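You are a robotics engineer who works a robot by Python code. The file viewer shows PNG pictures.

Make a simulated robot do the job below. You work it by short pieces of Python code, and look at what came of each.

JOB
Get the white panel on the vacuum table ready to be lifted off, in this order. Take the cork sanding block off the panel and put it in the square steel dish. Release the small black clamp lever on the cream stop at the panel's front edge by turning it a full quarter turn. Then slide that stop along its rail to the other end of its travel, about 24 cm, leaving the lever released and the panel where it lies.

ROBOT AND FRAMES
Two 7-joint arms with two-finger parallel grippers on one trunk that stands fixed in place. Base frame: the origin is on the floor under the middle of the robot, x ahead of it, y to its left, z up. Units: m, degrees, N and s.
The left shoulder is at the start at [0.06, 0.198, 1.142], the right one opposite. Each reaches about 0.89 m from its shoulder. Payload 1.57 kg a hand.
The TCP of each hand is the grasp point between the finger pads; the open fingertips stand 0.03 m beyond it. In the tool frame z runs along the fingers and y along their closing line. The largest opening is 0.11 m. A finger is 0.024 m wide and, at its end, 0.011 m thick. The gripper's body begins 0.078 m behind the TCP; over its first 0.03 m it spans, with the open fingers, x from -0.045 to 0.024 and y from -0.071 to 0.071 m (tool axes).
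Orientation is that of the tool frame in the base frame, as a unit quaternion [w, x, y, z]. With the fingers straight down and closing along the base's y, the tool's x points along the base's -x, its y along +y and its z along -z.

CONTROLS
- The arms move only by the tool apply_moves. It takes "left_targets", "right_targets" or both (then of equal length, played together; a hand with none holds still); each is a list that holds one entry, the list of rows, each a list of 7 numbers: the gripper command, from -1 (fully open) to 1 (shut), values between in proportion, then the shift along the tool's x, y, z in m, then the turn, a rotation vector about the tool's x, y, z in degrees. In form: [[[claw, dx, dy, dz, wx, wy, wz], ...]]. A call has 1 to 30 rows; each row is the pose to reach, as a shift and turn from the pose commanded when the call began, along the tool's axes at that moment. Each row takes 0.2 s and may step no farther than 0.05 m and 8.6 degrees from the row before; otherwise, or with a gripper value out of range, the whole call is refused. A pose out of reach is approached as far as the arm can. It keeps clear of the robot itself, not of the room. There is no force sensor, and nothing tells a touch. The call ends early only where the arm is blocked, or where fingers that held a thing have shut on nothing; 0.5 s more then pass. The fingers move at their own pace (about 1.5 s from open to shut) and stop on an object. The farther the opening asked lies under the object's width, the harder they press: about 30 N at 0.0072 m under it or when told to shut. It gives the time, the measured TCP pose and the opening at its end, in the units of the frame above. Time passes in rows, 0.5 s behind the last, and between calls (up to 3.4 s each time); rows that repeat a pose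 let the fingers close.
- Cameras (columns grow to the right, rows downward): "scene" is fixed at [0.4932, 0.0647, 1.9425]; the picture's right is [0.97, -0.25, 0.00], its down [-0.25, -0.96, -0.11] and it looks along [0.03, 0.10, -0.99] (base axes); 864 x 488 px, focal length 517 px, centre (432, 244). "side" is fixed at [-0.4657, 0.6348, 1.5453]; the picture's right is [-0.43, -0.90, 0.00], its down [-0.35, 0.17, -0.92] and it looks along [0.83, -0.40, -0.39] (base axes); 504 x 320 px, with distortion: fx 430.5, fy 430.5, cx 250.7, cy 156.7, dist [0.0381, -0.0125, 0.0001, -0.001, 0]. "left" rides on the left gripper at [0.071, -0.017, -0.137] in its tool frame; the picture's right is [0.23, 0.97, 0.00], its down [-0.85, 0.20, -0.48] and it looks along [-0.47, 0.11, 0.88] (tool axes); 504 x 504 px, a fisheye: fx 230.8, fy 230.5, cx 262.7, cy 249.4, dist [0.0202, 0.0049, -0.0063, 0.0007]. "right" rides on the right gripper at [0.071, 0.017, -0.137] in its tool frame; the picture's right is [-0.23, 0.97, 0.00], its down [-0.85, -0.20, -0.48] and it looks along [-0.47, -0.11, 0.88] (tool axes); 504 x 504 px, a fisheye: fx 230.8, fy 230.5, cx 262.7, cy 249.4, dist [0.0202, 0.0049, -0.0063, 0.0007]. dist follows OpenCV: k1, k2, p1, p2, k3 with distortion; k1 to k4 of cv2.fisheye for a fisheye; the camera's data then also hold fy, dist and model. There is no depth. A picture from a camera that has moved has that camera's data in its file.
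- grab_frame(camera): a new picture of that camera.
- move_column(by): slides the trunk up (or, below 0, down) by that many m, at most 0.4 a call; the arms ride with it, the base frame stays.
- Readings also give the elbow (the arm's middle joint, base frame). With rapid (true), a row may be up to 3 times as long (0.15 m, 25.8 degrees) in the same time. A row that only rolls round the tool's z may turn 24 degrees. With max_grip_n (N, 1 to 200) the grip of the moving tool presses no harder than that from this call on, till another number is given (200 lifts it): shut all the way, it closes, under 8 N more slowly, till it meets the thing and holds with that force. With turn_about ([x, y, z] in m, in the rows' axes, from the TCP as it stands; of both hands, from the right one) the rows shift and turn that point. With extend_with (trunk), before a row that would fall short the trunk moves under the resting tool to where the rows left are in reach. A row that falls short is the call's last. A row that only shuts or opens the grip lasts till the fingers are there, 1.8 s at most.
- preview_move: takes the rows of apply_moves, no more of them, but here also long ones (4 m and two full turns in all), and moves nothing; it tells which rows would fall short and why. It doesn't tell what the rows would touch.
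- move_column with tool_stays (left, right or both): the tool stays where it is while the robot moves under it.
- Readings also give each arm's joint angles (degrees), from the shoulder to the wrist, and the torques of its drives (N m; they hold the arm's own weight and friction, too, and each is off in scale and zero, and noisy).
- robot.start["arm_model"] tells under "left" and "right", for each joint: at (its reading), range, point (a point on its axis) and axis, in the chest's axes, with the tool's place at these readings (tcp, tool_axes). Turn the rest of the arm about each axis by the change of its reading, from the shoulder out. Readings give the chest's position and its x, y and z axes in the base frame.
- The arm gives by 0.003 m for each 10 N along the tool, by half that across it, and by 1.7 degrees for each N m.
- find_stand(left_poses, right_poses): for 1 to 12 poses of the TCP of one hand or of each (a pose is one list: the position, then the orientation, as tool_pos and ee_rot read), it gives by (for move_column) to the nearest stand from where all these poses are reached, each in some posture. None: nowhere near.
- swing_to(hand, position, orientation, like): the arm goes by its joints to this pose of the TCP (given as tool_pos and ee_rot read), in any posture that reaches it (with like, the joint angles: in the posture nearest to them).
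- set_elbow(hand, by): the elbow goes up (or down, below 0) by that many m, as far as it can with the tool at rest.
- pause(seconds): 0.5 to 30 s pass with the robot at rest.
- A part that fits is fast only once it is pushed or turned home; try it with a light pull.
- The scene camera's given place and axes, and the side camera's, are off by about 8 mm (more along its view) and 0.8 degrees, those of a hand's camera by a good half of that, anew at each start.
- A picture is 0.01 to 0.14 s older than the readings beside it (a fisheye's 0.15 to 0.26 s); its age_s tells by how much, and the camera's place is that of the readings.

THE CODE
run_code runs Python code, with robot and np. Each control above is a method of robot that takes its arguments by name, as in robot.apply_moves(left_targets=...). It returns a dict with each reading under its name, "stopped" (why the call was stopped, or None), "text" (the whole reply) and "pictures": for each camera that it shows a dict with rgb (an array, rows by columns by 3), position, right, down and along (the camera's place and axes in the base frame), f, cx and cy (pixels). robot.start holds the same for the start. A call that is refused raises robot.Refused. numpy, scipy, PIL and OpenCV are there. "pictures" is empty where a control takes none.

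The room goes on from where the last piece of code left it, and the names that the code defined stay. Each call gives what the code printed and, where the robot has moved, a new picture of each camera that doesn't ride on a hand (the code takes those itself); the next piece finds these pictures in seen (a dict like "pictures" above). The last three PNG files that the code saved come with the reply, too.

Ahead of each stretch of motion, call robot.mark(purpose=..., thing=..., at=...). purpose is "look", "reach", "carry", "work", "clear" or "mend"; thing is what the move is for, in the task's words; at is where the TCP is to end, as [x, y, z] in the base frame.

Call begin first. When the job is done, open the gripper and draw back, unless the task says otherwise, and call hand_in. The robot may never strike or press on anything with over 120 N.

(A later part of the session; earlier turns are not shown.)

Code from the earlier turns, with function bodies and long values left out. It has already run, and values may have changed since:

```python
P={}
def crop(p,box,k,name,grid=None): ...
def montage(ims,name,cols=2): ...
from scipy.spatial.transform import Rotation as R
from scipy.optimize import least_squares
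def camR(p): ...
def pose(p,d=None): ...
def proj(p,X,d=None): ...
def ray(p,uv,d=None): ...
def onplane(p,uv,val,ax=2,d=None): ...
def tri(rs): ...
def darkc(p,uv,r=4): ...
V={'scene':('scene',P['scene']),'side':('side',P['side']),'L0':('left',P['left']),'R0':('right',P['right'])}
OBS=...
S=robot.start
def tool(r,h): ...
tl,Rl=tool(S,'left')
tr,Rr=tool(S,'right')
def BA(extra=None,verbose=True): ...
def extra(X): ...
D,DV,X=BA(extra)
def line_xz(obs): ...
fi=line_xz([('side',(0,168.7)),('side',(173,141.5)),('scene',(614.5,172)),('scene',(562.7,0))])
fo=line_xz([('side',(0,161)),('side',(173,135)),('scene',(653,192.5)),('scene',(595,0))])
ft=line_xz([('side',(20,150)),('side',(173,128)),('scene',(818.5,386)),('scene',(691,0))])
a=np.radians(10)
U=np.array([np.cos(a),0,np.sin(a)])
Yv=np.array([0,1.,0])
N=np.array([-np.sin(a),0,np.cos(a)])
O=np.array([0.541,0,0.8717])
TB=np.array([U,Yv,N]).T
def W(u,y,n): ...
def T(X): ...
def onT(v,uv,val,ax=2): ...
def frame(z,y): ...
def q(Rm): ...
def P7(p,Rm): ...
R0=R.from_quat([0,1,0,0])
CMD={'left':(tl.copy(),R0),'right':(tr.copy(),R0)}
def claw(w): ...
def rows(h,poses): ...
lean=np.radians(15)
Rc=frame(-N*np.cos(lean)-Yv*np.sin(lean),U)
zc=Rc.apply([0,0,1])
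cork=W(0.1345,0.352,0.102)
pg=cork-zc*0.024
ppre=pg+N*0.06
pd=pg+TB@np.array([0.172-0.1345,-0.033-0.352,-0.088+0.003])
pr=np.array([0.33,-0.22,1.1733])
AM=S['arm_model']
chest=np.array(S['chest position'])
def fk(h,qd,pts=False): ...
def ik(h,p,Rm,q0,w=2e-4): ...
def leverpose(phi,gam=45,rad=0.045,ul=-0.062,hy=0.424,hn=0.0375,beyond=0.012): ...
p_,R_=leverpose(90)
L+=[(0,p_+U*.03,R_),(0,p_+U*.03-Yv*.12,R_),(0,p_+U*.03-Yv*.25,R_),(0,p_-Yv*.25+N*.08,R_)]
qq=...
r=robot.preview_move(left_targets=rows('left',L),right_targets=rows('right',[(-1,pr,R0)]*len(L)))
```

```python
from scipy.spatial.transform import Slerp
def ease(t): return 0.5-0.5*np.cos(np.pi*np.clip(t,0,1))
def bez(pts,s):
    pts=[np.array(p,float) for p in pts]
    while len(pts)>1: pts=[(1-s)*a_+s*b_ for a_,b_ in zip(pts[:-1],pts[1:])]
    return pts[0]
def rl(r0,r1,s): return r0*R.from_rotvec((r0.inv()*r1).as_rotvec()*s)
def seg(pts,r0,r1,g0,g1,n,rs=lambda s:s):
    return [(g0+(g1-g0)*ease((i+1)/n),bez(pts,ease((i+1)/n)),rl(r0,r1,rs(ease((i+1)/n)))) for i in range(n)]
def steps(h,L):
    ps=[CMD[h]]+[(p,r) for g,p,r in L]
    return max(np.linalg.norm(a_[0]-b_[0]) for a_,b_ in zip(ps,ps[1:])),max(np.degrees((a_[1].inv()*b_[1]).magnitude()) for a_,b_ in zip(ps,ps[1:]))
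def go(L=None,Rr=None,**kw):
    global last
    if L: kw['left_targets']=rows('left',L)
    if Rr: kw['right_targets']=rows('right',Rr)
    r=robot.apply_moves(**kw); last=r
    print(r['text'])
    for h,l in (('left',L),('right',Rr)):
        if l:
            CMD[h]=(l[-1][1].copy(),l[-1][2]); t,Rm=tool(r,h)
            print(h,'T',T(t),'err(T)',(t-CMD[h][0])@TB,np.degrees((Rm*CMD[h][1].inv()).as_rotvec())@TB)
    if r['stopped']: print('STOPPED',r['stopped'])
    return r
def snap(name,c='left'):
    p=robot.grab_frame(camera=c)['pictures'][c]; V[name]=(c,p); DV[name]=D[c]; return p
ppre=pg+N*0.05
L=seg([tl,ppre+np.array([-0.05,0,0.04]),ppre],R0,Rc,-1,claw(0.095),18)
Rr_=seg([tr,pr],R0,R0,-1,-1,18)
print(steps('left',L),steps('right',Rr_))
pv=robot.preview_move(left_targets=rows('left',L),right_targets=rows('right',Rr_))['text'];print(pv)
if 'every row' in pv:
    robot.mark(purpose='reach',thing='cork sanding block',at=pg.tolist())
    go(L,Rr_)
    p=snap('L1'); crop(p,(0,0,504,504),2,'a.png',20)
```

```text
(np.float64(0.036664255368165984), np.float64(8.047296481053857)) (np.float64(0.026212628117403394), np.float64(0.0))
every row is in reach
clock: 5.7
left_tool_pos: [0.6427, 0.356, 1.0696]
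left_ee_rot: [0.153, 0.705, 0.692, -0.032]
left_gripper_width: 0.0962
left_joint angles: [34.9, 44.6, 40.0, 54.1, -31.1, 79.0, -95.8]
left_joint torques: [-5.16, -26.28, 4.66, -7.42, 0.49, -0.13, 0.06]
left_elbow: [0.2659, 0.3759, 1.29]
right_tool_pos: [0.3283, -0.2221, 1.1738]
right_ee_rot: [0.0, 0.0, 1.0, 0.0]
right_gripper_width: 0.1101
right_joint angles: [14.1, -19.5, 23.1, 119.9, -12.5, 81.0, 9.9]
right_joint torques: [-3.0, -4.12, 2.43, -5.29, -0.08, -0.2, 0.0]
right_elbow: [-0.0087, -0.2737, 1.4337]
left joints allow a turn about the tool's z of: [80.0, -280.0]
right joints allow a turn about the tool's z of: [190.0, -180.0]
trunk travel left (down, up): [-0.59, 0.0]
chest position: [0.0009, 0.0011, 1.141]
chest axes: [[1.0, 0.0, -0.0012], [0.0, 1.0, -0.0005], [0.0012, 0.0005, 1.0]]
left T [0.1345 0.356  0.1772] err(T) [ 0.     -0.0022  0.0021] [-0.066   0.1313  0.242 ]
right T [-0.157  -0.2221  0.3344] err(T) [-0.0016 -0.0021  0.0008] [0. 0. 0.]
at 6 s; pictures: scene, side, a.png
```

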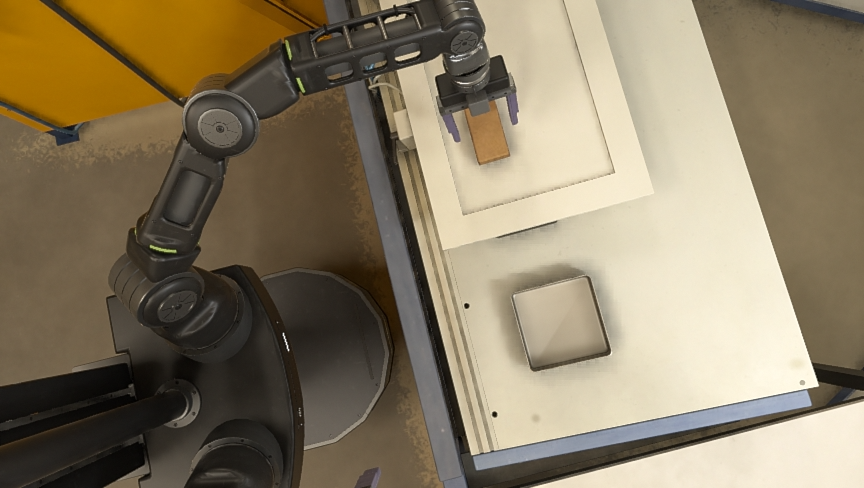

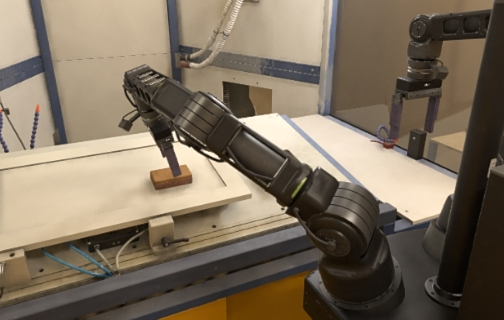

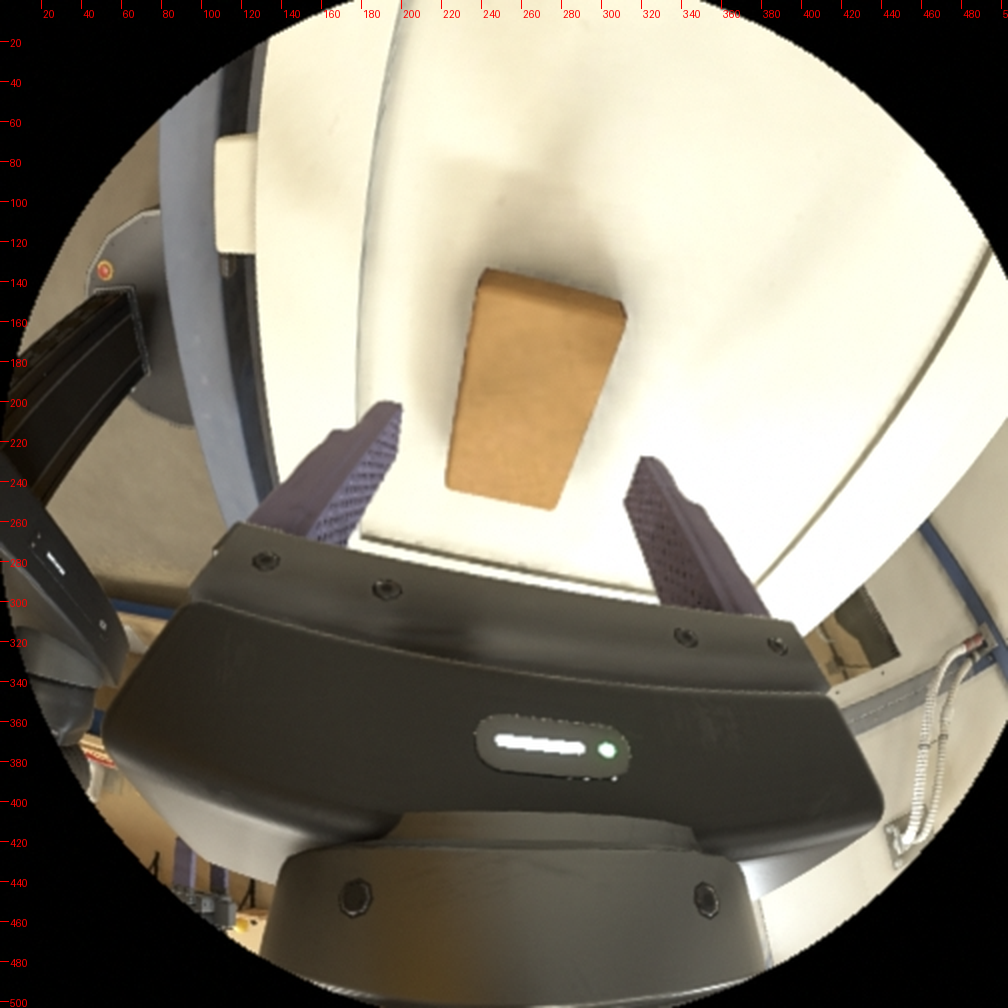

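```python
for k in ['cFL','cBL','cFR','sFL','sFR','pin']: print(k,proj(V['L1'][1],X[k],D['left']))
for k,uv in {'cFL':(238.5,139),'cBL':(313.5,158),'cFR':(222,243),'sFL':(107.5,68.5),'sFR':(107.5,126)}.items(): OBS[k]['L1']=uv
OBS['cBR']={'L1':(277,255),'scene':(509,153)}
OBS['cFLb']={'L1':(242,133.5),'side':(155.3,189.7)}
D,DV,X=BA(extra)
for k in X: print(k,T(X[k]))
crop(V['L1'][1],(200,120,330,270),8,'a.png',10)
```

```text
cFL [238.3748 141.1563]
cBL [312.2425 159.0392]
cFR [221.9359 242.2001]
sFL [108.4372  70.8271]
sFR [109.2169 125.8631]
pin [179.9796 267.3591]
scene [-0.0047  0.0005 -0.0159] [ 0.2234 -0.7525 -0.1019]
side [ 0.0024 -0.001   0.0042] [-0.3944 -0.1207 -0.2357]
left [ 0.0035 -0.0013 -0.0017] [-0.3951  0.2364  0.3022]
right [-0.0038  0.0025  0.012 ] [-0.1387 -0.1999 -0.1477]
sFL [0.491  0.4539 0.9491] {'side': [-0.8, -0.2], 'L0': [0.2, -0.4], 'R0': [-0.2, 0.3], 'scene': [-0.3, -0.2], 'L1': [0.1, 0.4]}
sFR [0.4905 0.3949 0.95  ] {'side': [0.5, -0.6], 'L0': [0.0, -0.4], 'R0': [0.1, 0.1], 'scene': [0.1, -0.0], 'L1': [0.0, -0.3]}
sBL [0.5166 0.4548 0.9536] {'side': [-0.4, 0.4], 'L0': [-0.7, 1.8], 'R0': [-0.5, -0.6], 'scene': [-0.5, -0.1]}
sBR [0.5175 0.3961 0.9533] {'side': [0.2, 0.6], 'L0': [-0.1, 2.6], 'R0': [-0.1, -0.9], 'scene': [0.1, 0.2]}
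screw [0.4743 0.4223 0.8985] {'side': [0.0, -0.2], 'L0': [0.2, -0.3], 'R0': [-0.1, 0.2]}
tip [0.4703 0.3643 0.8984] {'side': [0.1, -0.3], 'L0': [0.2, -1.3], 'R0': [0.5, 0.4], 'scene': [0.4, 0.2]}
h1 [0.5415 0.041  0.8721] {'scene': [-0.0, -0.0], 'side': [-0.2, 0.1], 'R0': [-0.1, 0.0]}
h2 [0.5414 0.2677 0.8719] {'side': [-0.1, -0.3], 'L0': [0.0, -0.2]}
h3 [0.5422 0.4934 0.872 ] {'side': [0.3, 0.2], 'L0': [0.2, 0.3]}
pFR [0.5199 0.1579 0.9623] {'scene': [0.2, -0.0], 'side': [0.3, -0.0], 'R0': [0.2, -0.1]}
h0 [ 0.5417 -0.1855  0.8721] {'L0': [0.0, -0.1], 'scene': [0.1, -0.0]}
pin [0.5729 0.213  0.9733] {'R0': [0.2, 0.4], 'scene': [-0.1, 0.1], 'side': [0.1, 0.4]}
cFL [0.6236 0.4071 1.0052] {'side': [-0.1, 0.3], 'scene': [-0.1, -0.2], 'L1': [0.0, 0.1]}
cBL [0.6828 0.4065 1.0152] {'side': [-0.3, -0.0], 'scene': [0.1, 0.1], 'L1': [-0.1, 0.0]}
cFR [0.6241 0.2981 1.0071] {'side': [0.5, -0.1], 'scene': [0.2, -0.3], 'L1': [-0.1, -0.1]}
cFRb [0.6288 0.2991 0.9782] {'side': [0.0, 0.0], 'scene': [0.0, -0.0]}
dFL [0.6302 0.0452 0.9269] {'side': [-0.1, -0.0], 'scene': [-0.0, 0.0]}
dBL [0.7821 0.0443 0.9566] {'side': [-1.0, -0.1], 'scene': [-0.1, 0.5]}
dFR [ 0.629  -0.1122  0.9291] {'side': [0.3, 0.1], 'scene': [0.1, -0.2], 'L0': [-0.1, 0.0]}
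dBR [ 0.783  -0.1131  0.9565] {'side': [-0.1, -0.0], 'scene': [-0.0, 0.0]}
cBR [0.682  0.2974 1.018 ] {'L1': [0.1, 0.0], 'scene': [-0.1, 0.1]}
cFLb [0.6279 0.4045 0.9792] {'L1': [0.0, -0.1], 'side': [0.4, -0.2]}
[('L0', [0.0, -1.2]), ('L0', [0.9, 0.3]), ('L0', [0.3, -0.5]), ('L0', [-0.7, 0.2]), ('R0', [-0.6, -1.2]), ('R0', [0.6, 0.2]), ('R0', [-0.7, -0.1]), ('R0', [-0.2, 1.8]), ('side', [-0.0, -0.7]), ('side', [-0.2, -0.3]), ('side', [0.1, 0.1]), ('side', [0.0, 0.2]), ('scene', [-0.3, -0.0]), ('L0', [-0.7, 0.9]), ('L0', [0.2, -0.2])]
sFL [-0.0358  0.4539  0.0849]
sFR [-0.0361  0.3949  0.0859]
sBL [-0.0098  0.4548  0.0849]
sBR [-0.0089  0.3961  0.0845]
screw [-0.061   0.4223  0.038 ]
tip [-0.0649  0.3643  0.0385]
h1 [0.0005 0.041  0.0003]
h2 [0.0005 0.2677 0.0001]
h3 [0.0013 0.4934 0.0001]
pFR [-0.005   0.1579  0.0929]
h0 [ 0.0007 -0.1855  0.0002]
pin [0.0491 0.213  0.0945]
cFL [0.1045 0.4071 0.1171]
cBL [0.1646 0.4065 0.1167]
cFR [0.1053 0.2981 0.1189]
cFRb [0.1049 0.2991 0.0897]
dFL [0.0975 0.0452 0.0388]
dBL [0.2522 0.0443 0.0418]
dFR [ 0.0966 -0.1122  0.0412]
dBR [ 0.253  -0.1131  0.0415]
cBR [0.1642 0.2974 0.1196]
cFLb [0.1042 0.4045 0.0907]
at 6 s; pictures: a.png
```

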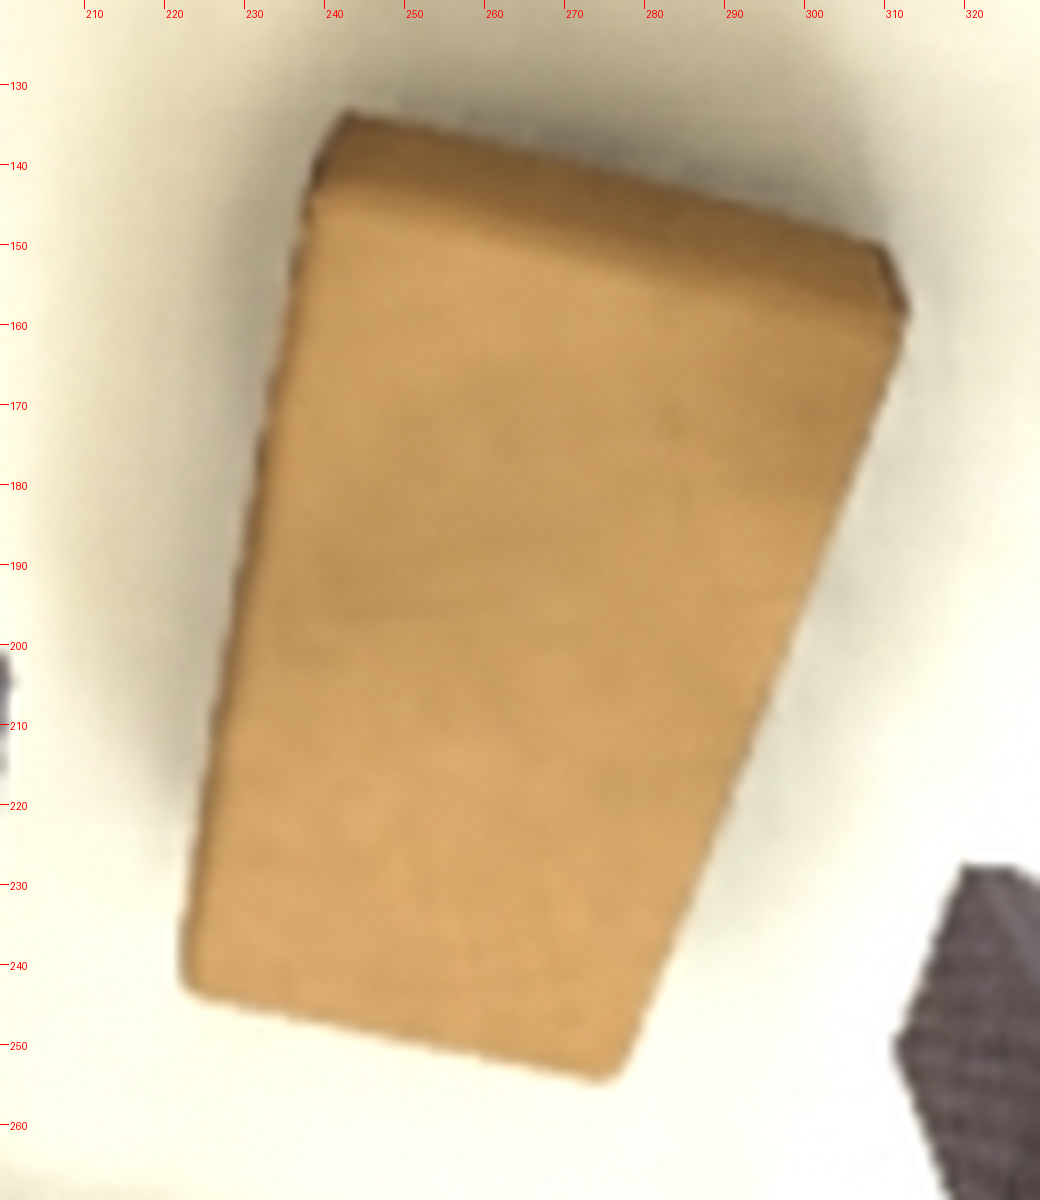

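```python
CMD['left']=(CMD['left'][0]+TB@np.array([0,-0.0012,0.0012]),CMD['left'][1])
g0=claw(0.095)
L=seg([CMD['left'][0],pg],Rc,Rc,g0,g0,5)+[(1,pg,Rc)]
robot.mark(purpose='reach',thing='cork sanding block',at=pg.tolist())
r=go(L,max_grip_n=20)
p=snap('L2'); crop(p,(0,0,504,504),2,'a.png',20)
```

```text
clock: 8.7
left_tool_pos: [0.6515, 0.3586, 1.0187]
left_ee_rot: [0.153, 0.706, 0.691, -0.032]
left_gripper_width: 0.0611
left_joint angles: [35.6, 48.3, 38.4, 55.7, -32.0, 73.7, -96.6]
left_joint torques: [-4.76, -28.23, 5.17, -6.43, 0.6, -0.17, 0.06]
left_elbow: [0.2762, 0.3793, 1.2725]
right_tool_pos: [0.3287, -0.222, 1.1738]
right_ee_rot: [0.0, 0.0, 1.0, 0.0]
right_gripper_width: 0.1101
right_joint angles: [14.1, -19.5, 23.1, 119.9, -12.5, 81.0, 9.9]
right_joint torques: [-2.81, -4.2, 2.69, -5.58, -0.06, -0.12, -0.06]
right_elbow: [-0.0051, -0.2716, 1.4366]
left joints allow a turn about the tool's z of: [80.0, -290.0]
trunk travel left (down, up): [-0.59, 0.0]
chest position: [0.0011, 0.0012, 1.141]
chest axes: [[1.0, 0.0, -0.0014], [0.0, 1.0, -0.0005], [0.0014, 0.0005, 1.0]]
left T [0.1343 0.3586 0.1256] err(T) [-0.0002  0.0004  0.0004] [-0.08    0.1102  0.082 ]
at 9 s; pictures: scene, side, a.png
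```

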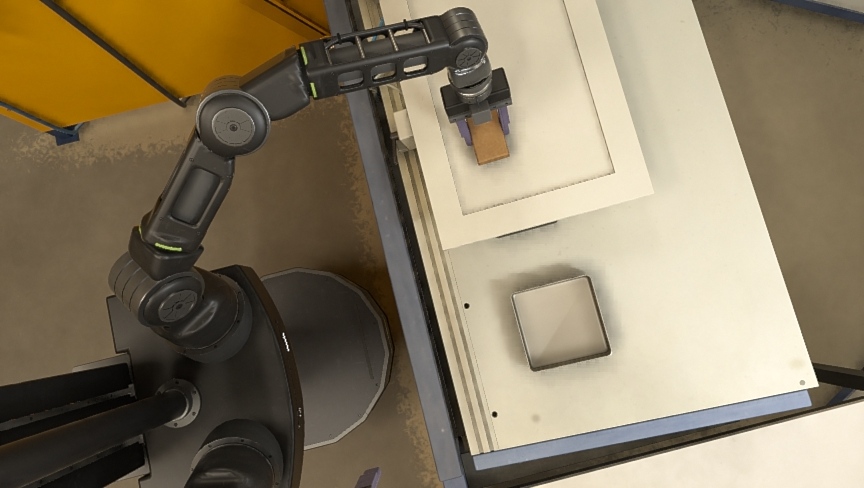

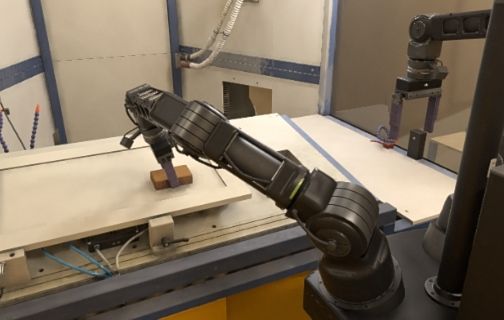

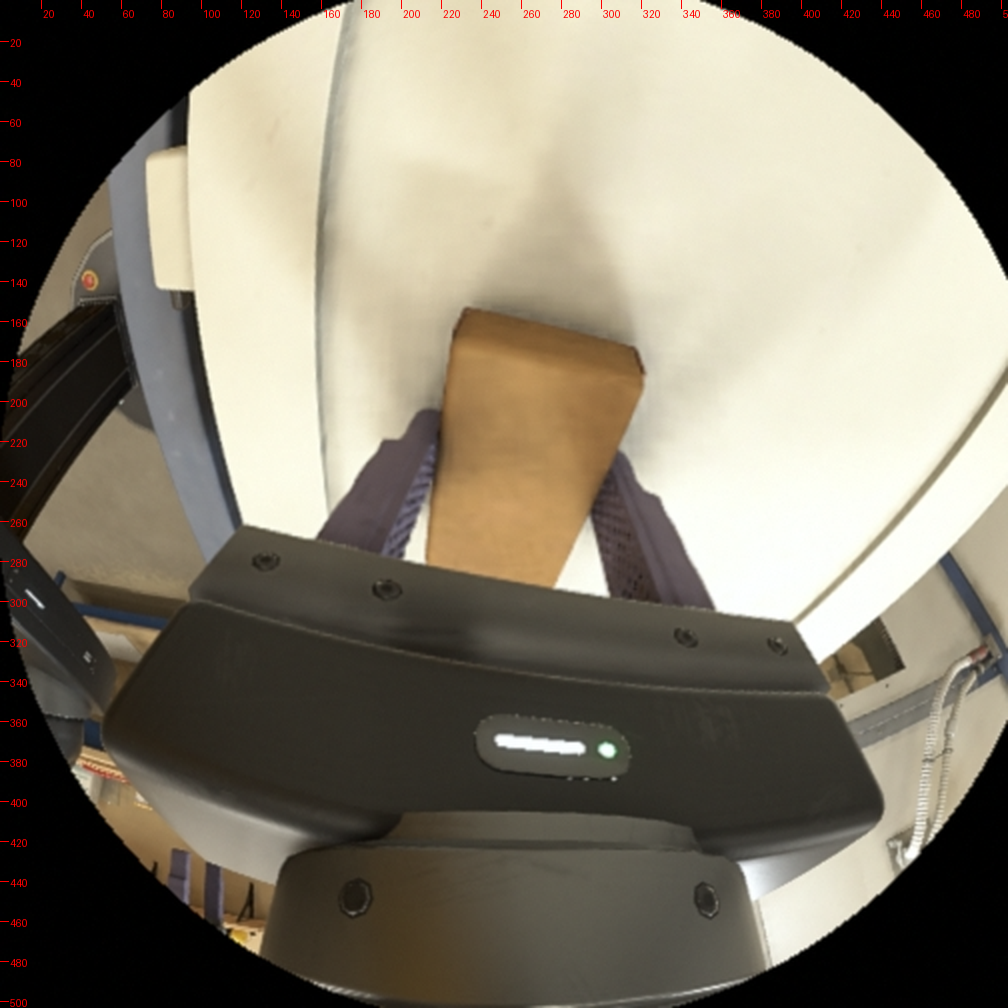

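```python
from scipy.interpolate import PchipInterpolator
def path(ptsT,n):
    # rounded path through control polygon (quadratic B-spline), eased in arc length
    from scipy.interpolate import BSpline
    c=np.array(ptsT,float);k=2;m=len(c)
    t=np.r_[[0]*k,np.linspace(0,1,m-k+1),[1]*k]; s=BSpline(t,c,k)(np.linspace(0,1,600))
    d=np.r_[0,np.cumsum(np.linalg.norm(np.diff(s,axis=0),axis=1))]
    e=ease(np.arange(1,n+1)/n)
    return [W(*[np.interp(x*d[-1],d,s[:,j]) for j in range(3)]) for x in e],e
a0=T(pg);a1=T(pd)
ps,e=path([a0,a0+[0,0,0.045],[a1[0],a1[1]+0.12,a0[2]+0.045],[a1[0],a1[1],a0[2]+0.02],a1+[0,0,0.05]],20)
L=[(1,p,Rc) for p in ps]
print(np.array([T(p) for p in ps]),steps('left',L))
print('dish bottom',onT('side',(269,190),0.098,0),'floor far',onT('side',(270,160),0.251,0))
pv=robot.preview_move(left_targets=rows('left',L))['text'];print(pv)
if 'every row' in pv:
    robot.mark(purpose='carry',thing='cork sanding block',at=pd.tolist())
    go(L)
    p=snap('L3'); crop(p,(0,0,504,504),2,'a.png',20)
    for k in ['dFL','dBL','dFR','dBR','h1','pFR']: print(k,proj(p,X[k],D['left']))
```

```text
[[ 0.1345  0.3581  0.1279]
 [ 0.1348  0.3561  0.1358]
 [ 0.1359  0.3483  0.1465]
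 [ 0.1381  0.3329  0.1559]
 [ 0.1411  0.3114  0.1628]
 [ 0.1448  0.2855  0.1672]
 [ 0.149   0.256   0.1695]
 [ 0.1535  0.224   0.1702]
 [ 0.1581  0.1903  0.1699]
 [ 0.1625  0.1557  0.1692]
 [ 0.1663  0.1211  0.1676]
 [ 0.1695  0.0873  0.1652]
 [ 0.1715  0.0552  0.1615]
 [ 0.172   0.0259  0.156 ]
 [ 0.172   0.0015  0.1457]
 [ 0.172  -0.0151  0.1304]
 [ 0.172  -0.0233  0.1141]
 [ 0.172  -0.0262  0.1011]
 [ 0.172  -0.0268  0.0929]
 [ 0.172  -0.0268  0.0902]] (np.float64(0.03488407184597855), np.float64(0.0))
dish bottom [0.098  0.0369 0.0024] floor far [ 0.251  -0.0453  0.0081]
every row is in reach
clock: 13.8
left_tool_pos: [0.6957, -0.0264, 0.9889]
left_ee_rot: [0.152, 0.706, 0.691, -0.031]
left_gripper_width: 0.0611
left_joint angles: [-4.6, 67.2, 31.5, 46.2, -39.9, 66.5, -61.6]
left_joint torques: [-6.09, -29.94, 4.56, -6.77, 0.37, -0.39, 0.04]
left_elbow: [0.3516, 0.1875, 1.243]
right_tool_pos: [0.329, -0.223, 1.175]
right_ee_rot: [0.0, 0.0, 1.0, 0.0]
right_gripper_width: 0.1101
right_joint angles: [14.1, -19.5, 23.1, 119.9, -12.5, 81.1, 9.9]
right_joint torques: [-2.71, -4.62, 2.18, -5.43, -0.01, -0.15, -0.02]
right_elbow: [-0.0045, -0.2724, 1.4381]
left joints allow a turn about the tool's z of: [110.0, -250.0]
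trunk travel left (down, up): [-0.59, 0.0]
chest position: [0.0016, -0.0006, 1.1408]
chest axes: [[1.0, 0.0, -0.0017], [0.0, 1.0, 0.0005], [0.0017, -0.0005, 1.0]]
left T [ 0.1727 -0.0264  0.0886] err(T) [ 0.0007  0.0004 -0.0016] [0.08   0.1084 0.068 ]
dFL [181.2343 106.559 ]
dBL [384.3271 161.0463]
dFR [177.2998 259.1364]
dBR [313.6813 286.1166]
h1 [104.8653  99.2553]
pFR [ 33.741  -25.8642]
at 14 s; pictures: scene, side, a.png
```

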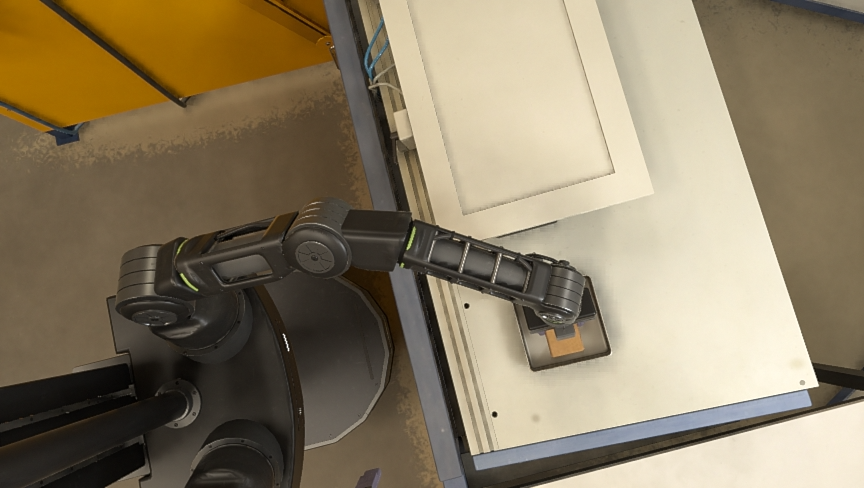

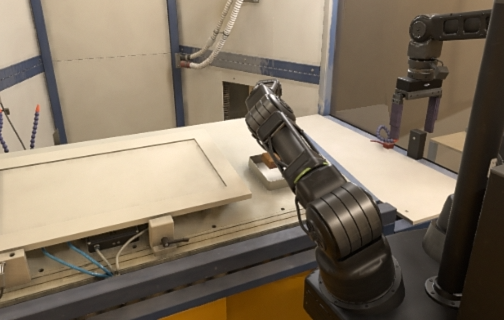

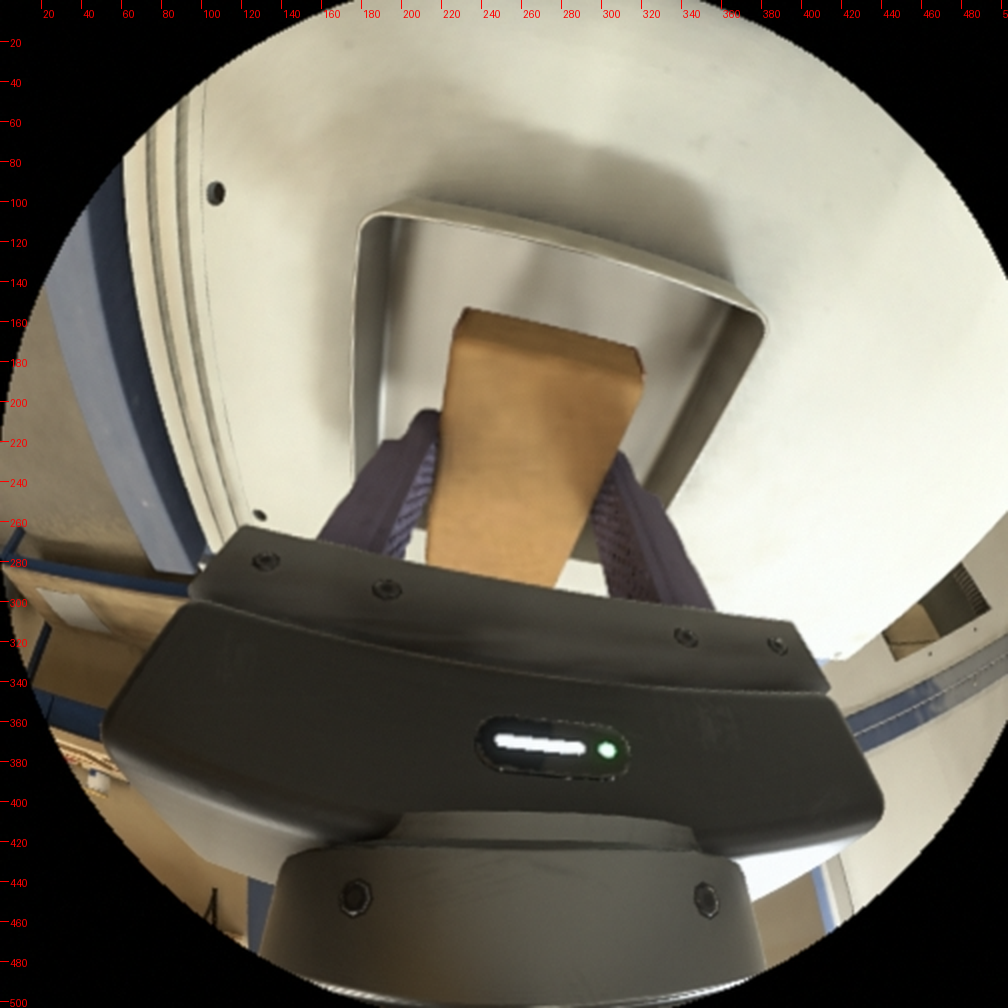

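```python
p=V['L3'][1]
OBS['h1']['L3']=darkc(p,(107,96),9);OBS['h0']['L3']=darkc(p,(129,257),6)
OBS['sFL']['L2']=(71.5,77);OBS['sFR']['L2']=(77.5,143.5)
D,DV,X=BA(extra,False)
for k in ['h0','h1','dFL','dBL','cFL','cFLb','cFRb','sFL','sFR','screw','tip']: print(k,T(X[k]),{v:np.round(proj(V[v][1],X[k],DV[v])-uv,1).tolist() for v,uv in OBS[k].items()})
for uv in [(175.5,200),(176.5,150),(366,200),(346,235)]: print('rim',onT('L3',uv,0.040))
for uv,u_ in [((190.5,200),0.098),((194,150),0.098),((343,200),0.251),((359,165),0.251)]: print('floor',onT('L3',uv,u_,0))
crop(p,(160,90,400,290),6,'a.png',10)
```

```text
h0 [ 0.0004 -0.185  -0.0004] {'L0': [-0.0, -0.2], 'scene': [-0.2, 0.1], 'L3': [0.3, -0.2]}
h1 [ 0.0015  0.042  -0.0013] {'scene': [0.3, -0.3], 'side': [-0.5, 0.2], 'R0': [0.2, 0.1], 'L3': [-0.3, 0.4]}
dFL [0.0977 0.0457 0.0379] {'side': [-0.1, -0.0], 'scene': [-0.0, 0.0]}
dBL [0.2525 0.0449 0.0407] {'side': [-0.9, -0.1], 'scene': [-0.1, 0.4]}
cFL [0.1046 0.4076 0.1167] {'side': [-0.0, 0.3], 'scene': [-0.1, -0.2], 'L1': [0.0, 0.1]}
cFLb [0.1043 0.405  0.0902] {'L1': [0.0, -0.2], 'side': [0.5, -0.2]}
cFRb [0.1051 0.2996 0.089 ] {'side': [0.0, 0.0], 'scene': [0.0, -0.0]}
sFL [-0.0359  0.4543  0.0847] {'side': [-0.8, -0.3], 'L0': [0.2, -0.3], 'R0': [-0.1, 0.3], 'scene': [-0.4, -0.1], 'L1': [-0.1, 0.4], 'L2': [0.2, -0.0]}
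sFR [-0.0358  0.3955  0.0848] {'side': [0.5, -0.4], 'L0': [0.0, -0.4], 'R0': [-0.1, 0.1], 'scene': [0.2, 0.0], 'L1': [0.5, -0.6], 'L2': [-0.6, 0.2]}
screw [-0.061   0.4228  0.0375] {'side': [0.0, -0.2], 'L0': [0.2, -0.2], 'R0': [-0.1, 0.2]}
tip [-0.0648  0.3648  0.0378] {'side': [0.1, -0.3], 'L0': [0.2, -1.2], 'R0': [0.5, 0.4], 'scene': [0.4, 0.2]}
rim [ 0.0958 -0.0374  0.04  ]
rim [0.0957 0.0097 0.04  ]
rim [0.2548 0.0056 0.04  ]
rim [ 0.2547 -0.035   0.04  ]
floor [ 0.098  -0.0628 -0.0011]
floor [ 0.098  -0.0051 -0.0018]
floor [ 0.251  -0.0171  0.0068]
floor [0.251  0.0227 0.005 ]
at 14 s; pictures: a.png
```

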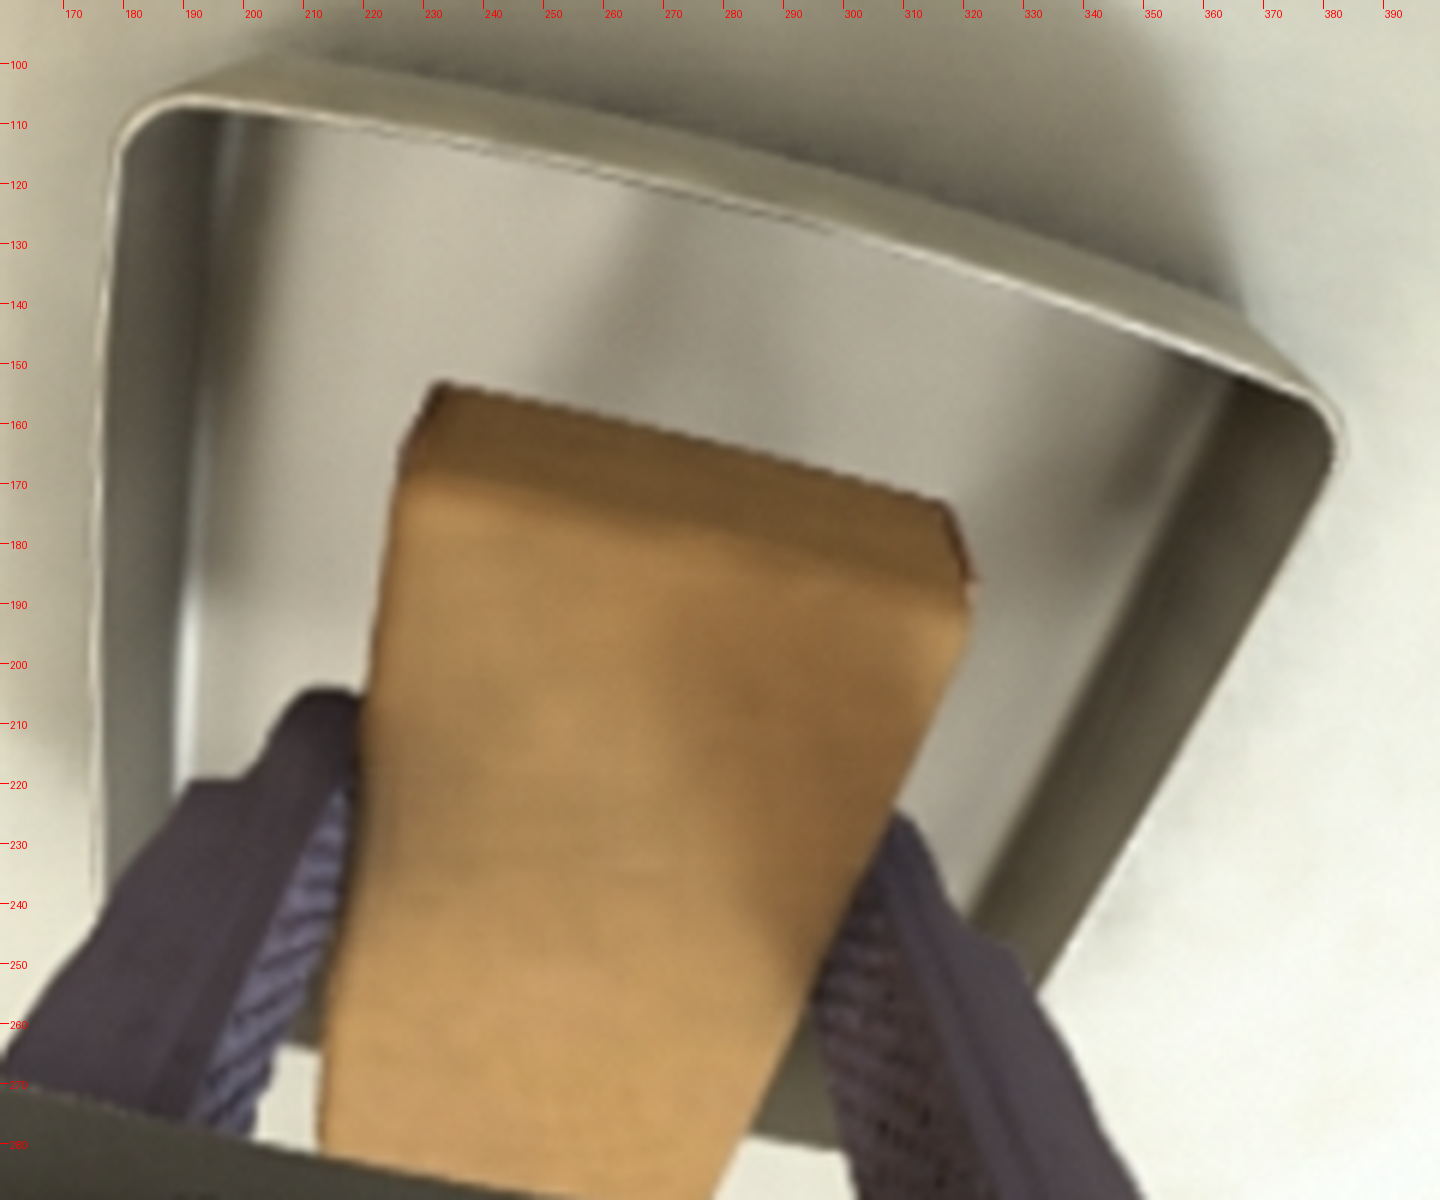

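```python
L=seg([CMD['left'][0],pd],Rc,Rc,1,1,6)
robot.mark(purpose='carry',thing='cork sanding block',at=pd.tolist())
r=go(L)
p=snap('L4'); crop(p,(100,60,440,340),4,'a.png',20)
```

```text
clock: 15.4
left_tool_pos: [0.703, -0.0275, 0.9429]
left_ee_rot: [0.152, 0.706, 0.691, -0.03]
left_gripper_width: 0.0611
left_joint angles: [-3.9, 72.1, 30.1, 44.2, -40.4, 62.8, -63.0]
left_joint torques: [-5.85, -26.53, 3.29, -5.56, 0.05, -0.49, 0.12]
left_elbow: [0.3613, 0.1848, 1.2178]
right_tool_pos: [0.3285, -0.223, 1.1751]
right_ee_rot: [0.0, 0.0, 1.0, 0.0]
right_gripper_width: 0.1101
right_joint angles: [14.1, -19.5, 23.1, 119.9, -12.5, 81.1, 9.9]
right_joint torques: [-2.71, -3.83, 2.44, -5.6, -0.14, -0.23, -0.01]
right_elbow: [-0.0045, -0.2724, 1.4381]
left joints allow a turn about the tool's z of: [110.0, -250.0]
trunk travel left (down, up): [-0.59, 0.0]
chest position: [0.0011, -0.0006, 1.1409]
chest axes: [[1.0, 0.0, -0.0013], [0.0, 1.0, 0.0004], [0.0013, -0.0004, 1.0]]
left T [ 0.1719 -0.0275  0.042 ] err(T) [-0.0001 -0.0007  0.0018] [0.161  0.0275 0.0715]
at 15 s; pictures: scene, side, a.png
```

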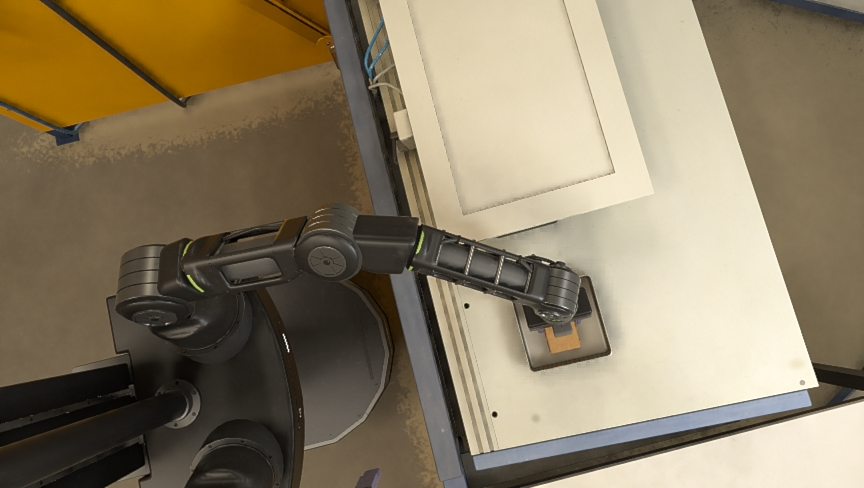

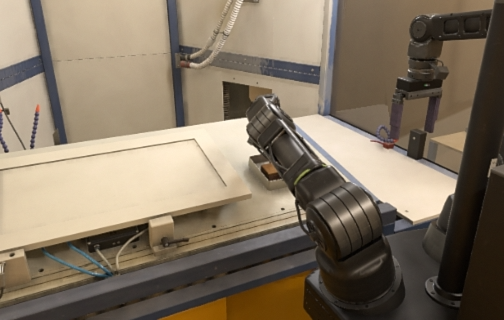

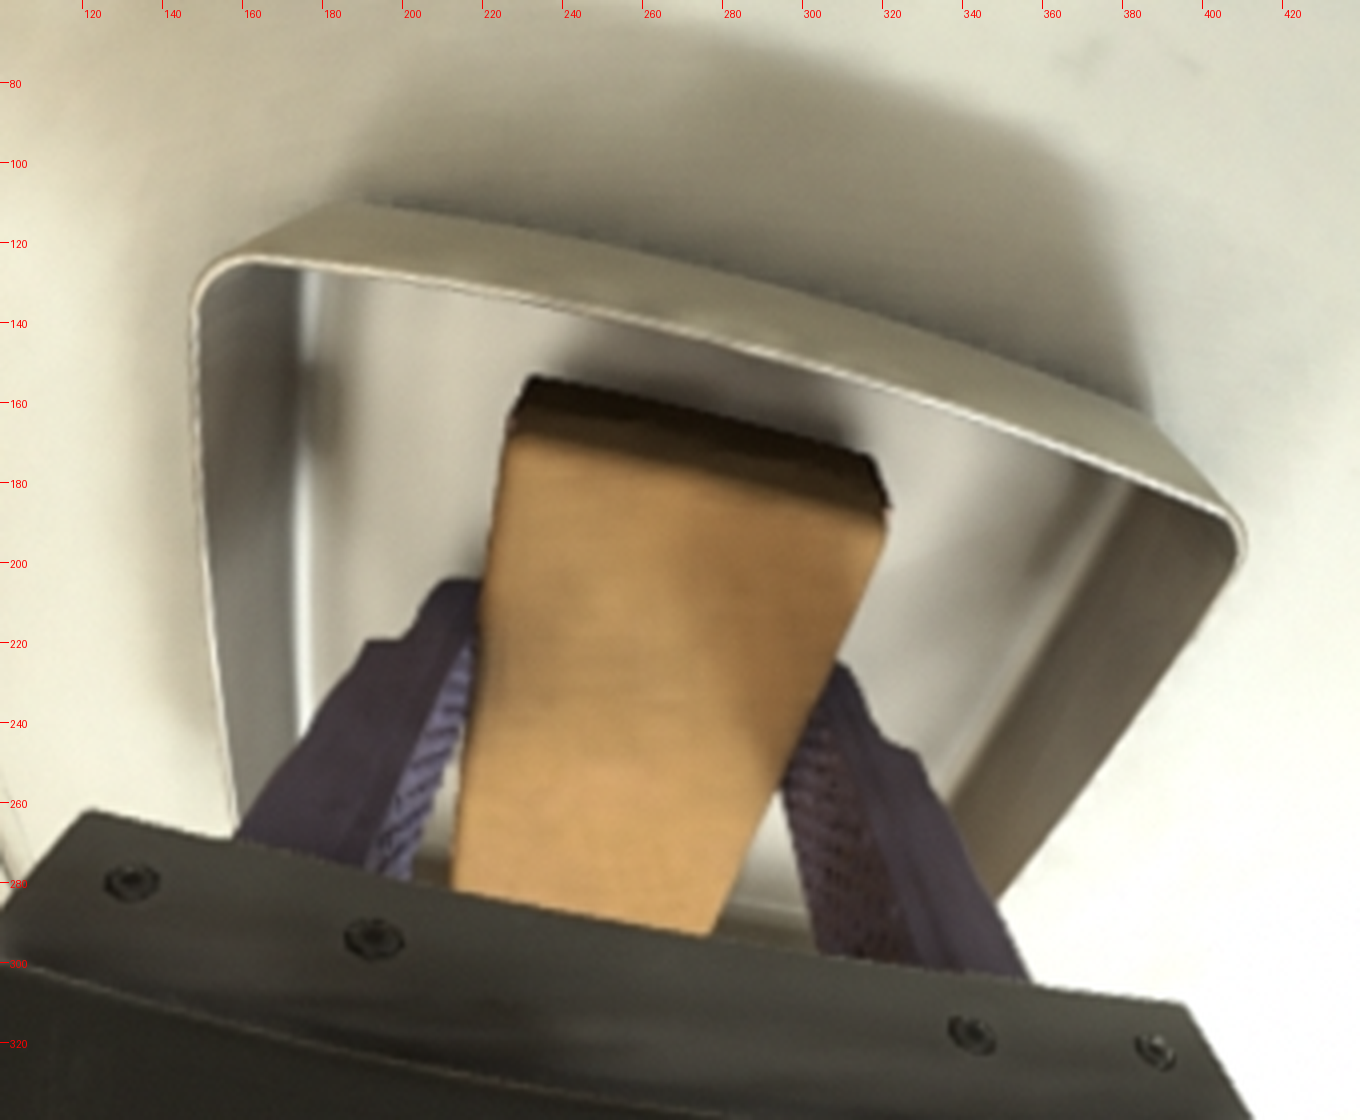

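```python
def tr_(o): 
    Xp=tri([ray(V[v][1],uv,DV[v]) for v,uv in o.items()]); return T(Xp),{v:np.round(proj(V[v][1],Xp,DV[v])-uv,1).tolist() for v,uv in o.items()}
print('face bottom L',tr_({'side':(152.5,246.5),'L0':(283,271.5)}))
print('foot front L',tr_({'side':(155,251.5),'L0':(284.3,263.5)}))
print('hub base',tr_({'side':(163.8,239.8),'L0':(270.8,270.5),'R0':(435,198)}))
# white cable: epipolar match between scene points and the side curve
sc=[(399,89),(392,86),(385,83.5),(376,83.5),(368,86.5)]
sd=np.array([(147,229.5),(140,232.5),(132,238),(124,246),(118,255),(116,263),(117,272)])
sdd=np.concatenate([np.linspace(a_,b_,20) for a_,b_ in zip(sd,sd[1:])])
for uv in sc:
    c=[tr_({'scene':uv,'side':tuple(s)}) for s in sdd]; b=min(c,key=lambda x:np.abs(x[1]['side']).sum()); print('cable',b)
def stoppose(gam,y=0.4245,tu=-0.025,tn=0.062):
    g=np.radians(gam); z=U*np.cos(g)-N*np.sin(g); return W(tu,y,tn)-z*0.03,frame(z,Yv)
for gam in (20,30,40,50,55,60,65):
  for gs in (70,):
    p_,R_=leverpose(0,gam,0.048,beyond=0.01); pre=p_-R_.apply([0,0,0.04])
    L=[(0,pd+N*0.1,Rc),(0,W(0.08,0.12,0.19),rl(Rc,R_,.3)),(0,W(-0.06,0.32,0.18),rl(Rc,R_,.7)),(0,pre,R_)]
    for ph in (0,15,30,45,60,75,93): L.append((0,)+leverpose(ph,gam,0.048,beyond=0.01))
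    for y in (0.4245,0.36,0.3,0.24,0.175): L.append((0,)+stoppose(gs,y))
    L.append((0,L[-1][1]+N*0.1,L[-1][2]))
    print(gam,gs,robot.preview_move(left_targets=rows('left',L))['text'])
```

```text
face bottom L (array([-0.0378,  0.4539,  0.0177]), {'side': [-0.2, -0.1], 'L0': [-0.2, -0.2]})
foot front L (array([-0.0569,  0.4521,  0.0167]), {'side': [-0.2, -0.1], 'L0': [-0.1, -0.2]})
hub base (array([-0.0416,  0.4239,  0.0346]), {'side': [0.0, -0.1], 'L0': [0.2, -0.0], 'R0': [-0.1, -0.0]})
cable (array([-0.0205,  0.5237,  0.0242]), {'scene': [-0.0, 0.0], 'side': [-0.0, -0.0]})
cable (array([-0.0343,  0.5368,  0.0201]), {'scene': [0.0, -0.0], 'side': [0.0, 0.0]})
cable (array([-0.0469,  0.5426,  0.0278]), {'scene': [-0.0, 0.5], 'side': [-0.4, -0.1]})
cable (array([-0.0626,  0.5425,  0.0438]), {'scene': [0.0, -0.0], 'side': [0.0, 0.0]})
cable (array([-0.0732,  0.5244,  0.0812]), {'scene': [-0.0, 0.0], 'side': [-0.0, -0.0]})
20 70 left hand would fall short: row 3, 4, 5, 6, 7, 8 (row 3: joint 4 at its end (1 is at the shoulder); short by 0.054 m and 7.0 degrees; another posture of the arm reaches the last pose; with extend_with the robot looks for a place from which the rows are in reach)
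30 70 left hand would fall short: row 3, 4, 5, 6 (row 3: joint 4 at its end (1 is at the shoulder); short by 0.012 m and 1.0 degrees; another posture of the arm reaches the last pose; with extend_with the robot looks for a place from which the rows are in reach)
40 70 left hand would fall short: row 4, 12 (row 4: joint 4 at its end (1 is at the shoulder); short by 0.096 m and 12.0 degrees; another posture of the arm reaches the last pose; with extend_with the robot looks for a place from which the rows are in reach)
50 70 every row is in reach
55 70 every row is in reach
60 70 every row is in reach
65 70 every row is in reach
at 15 s; pictures: scene, side
```

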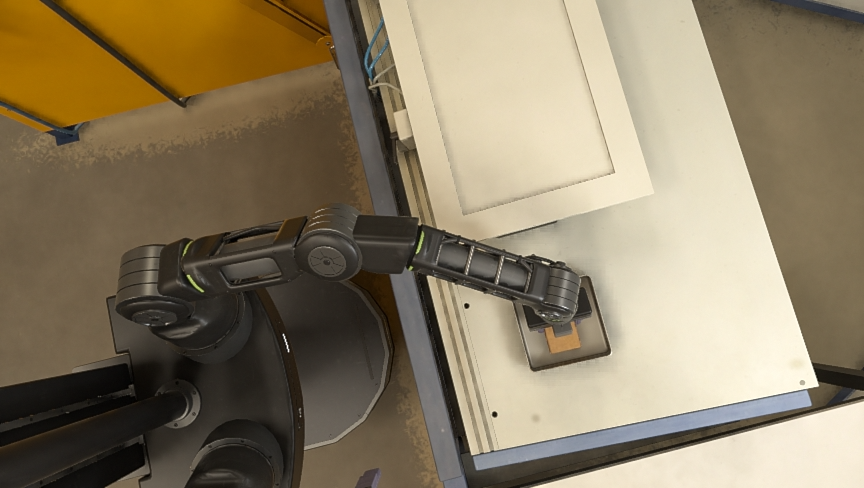

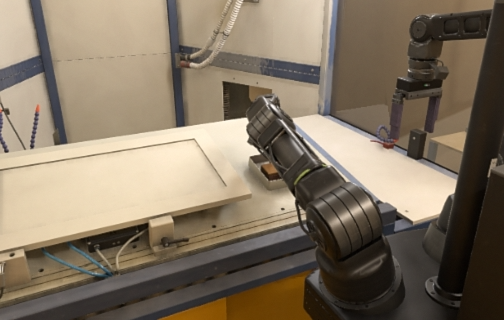

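```python
GAM=55
pl,Rl0=leverpose(0,GAM,0.048,beyond=0.01); pre=pl-Rl0.apply([0,0,0.035])+N*0.005
a1=T(pd);a2=T(pre)
ps,e=path([a1,a1+[0,0,0.11],[0.06,0.13,0.19],[a2[0]-0.005,a2[1]-0.02,0.17],a2],23)
sm=lambda x,a_,b_: float(ease((x-a_)/(b_-a_)))
go_,gl=claw(0.082),claw(0.032)
L=[(go_+(gl-go_)*sm(x,0.2,0.85),p,rl(Rc,Rl0,sm(x,0.12,1.0))) for p,x in zip(ps,e)]
print(np.array([np.r_[T(p),T(p+r_.apply([0,0,.03]))[2]] for g,p,r_ in L]),steps('left',L))
L2=L+[(0,)+leverpose(ph,GAM,0.048,beyond=0.01) for ph in (0,30,60,93)]+[(0,)+stoppose(70,y) for y in (0.4245,0.175)]
pv=robot.preview_move(left_targets=rows('left',L2))['text'];print(pv)
if 'every row' in pv:
    robot.mark(purpose='clear',thing='cork sanding block',at=pd.tolist())
    go([(go_,pd,Rc)])
    p=snap('L5'); crop(p,(100,60,440,340),3,'a.png',20)
    robot.mark(purpose='reach',thing='black clamp lever',at=pl.tolist())
    go(L)
    p=snap('L6'); crop(p,(0,0,504,504),2,'b.png',20)
```

```text
[[ 0.172  -0.0268  0.043   0.014 ]
 [ 0.1718 -0.0266  0.0514  0.0225]
 [ 0.1712 -0.0257  0.0652  0.0363]
 [ 0.1693 -0.023   0.084   0.055 ]
 [ 0.165  -0.017   0.1067  0.0777]
 [ 0.1566 -0.0052  0.1308  0.1019]
 [ 0.1427  0.0142  0.1522  0.1231]
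 [ 0.124   0.0404  0.1666  0.1375]
 [ 0.1024  0.0706  0.1744  0.1453]
 [ 0.0795  0.1029  0.1795  0.1504]
 [ 0.0559  0.1363  0.1824  0.1535]
 [ 0.032   0.1701  0.1833  0.1548]
 [ 0.0084  0.2036  0.1826  0.1546]
 [-0.0145  0.2362  0.1806  0.1533]
 [-0.036   0.2672  0.1768  0.1503]
 [-0.0552  0.2961  0.1697  0.1438]
 [-0.0711  0.3217  0.1587  0.1334]
 [-0.0829  0.3427  0.1441  0.1191]
 [-0.09    0.3581  0.1273  0.1025]
 [-0.0931  0.3677  0.1112  0.0865]
 [-0.0938  0.3729  0.0984  0.0738]
 [-0.0937  0.3753  0.0903  0.0657]
 [-0.0935  0.376   0.0876  0.063 ]] (np.float64(0.041408622528507605), np.float64(4.571145136546749))
every row is in reach
clock: 16.4
left_tool_pos: [0.7032, -0.0279, 0.9409]
left_ee_rot: [0.153, 0.706, 0.691, -0.03]
left_gripper_width: 0.0817
left_joint angles: [-3.9, 72.1, 30.1, 44.4, -40.5, 62.6, -62.9]
left_joint torques: [-5.63, -28.41, 3.63, -6.23, -0.06, -0.58, 0.09]
left_elbow: [0.3613, 0.1848, 1.2178]
right_tool_pos: [0.3288, -0.223, 1.1751]
right_ee_rot: [0.0, 0.0, 1.0, 0.0]
right_gripper_width: 0.1101
right_joint angles: [14.1, -19.5, 23.1, 119.8, -12.5, 81.1, 9.9]
right_joint torques: [-2.64, -4.45, 2.57, -5.29, -0.06, -0.19, -0.04]
right_elbow: [-0.0045, -0.2724, 1.4381]
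left joints allow a turn about the tool's z of: [110.0, -250.0]
trunk travel left (down, up): [-0.59, 0.0]
chest position: [0.0011, -0.0006, 1.1408]
chest axes: [[1.0, 0.0, -0.0013], [0.0, 1.0, 0.0005], [0.0013, -0.0005, 1.0]]
left T [ 0.1718 -0.0279  0.04  ] err(T) [-0.0002 -0.0011 -0.0002] [ 0.0819 -0.0516  0.0891]
clock: 22.1
left_tool_pos: [0.4348, 0.3737, 0.9422]
left_ee_rot: [0.269, 0.653, 0.654, 0.271]
left_gripper_width: 0.0318
left_joint angles: [-74.6, -12.4, -113.1, 143.8, -26.4, -15.3, -113.7]
left_joint torques: [-1.75, 10.83, 2.68, -3.99, -0.03, -1.05, 0.0]
left_elbow: [0.0713, 0.3798, 1.3913]
right_tool_pos: [0.3284, -0.2218, 1.1758]
right_ee_rot: [0.0, 0.0, 1.0, 0.0]
right_gripper_width: 0.1101
right_joint angles: [14.1, -19.4, 23.1, 119.8, -12.6, 81.0, 9.9]
right_joint torques: [-2.82, -4.64, 2.49, -5.31, -0.02, -0.14, -0.06]
right_elbow: [-0.005, -0.2702, 1.4353]
left joints allow a turn about the tool's z of: [80.0, -360.0]
trunk travel left (down, up): [-0.59, 0.0]
chest position: [0.0015, -0.0012, 1.1417]
chest axes: [[1.0, 0.0, -0.0005], [0.0, 1.0, -0.0004], [0.0005, 0.0004, 1.0]]
left T [-0.0923  0.3737  0.0879] err(T) [ 0.0012 -0.0023  0.0003] [0.1407 0.1031 0.1142]
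at 22 s; pictures: scene, side, a.png, b.png
```

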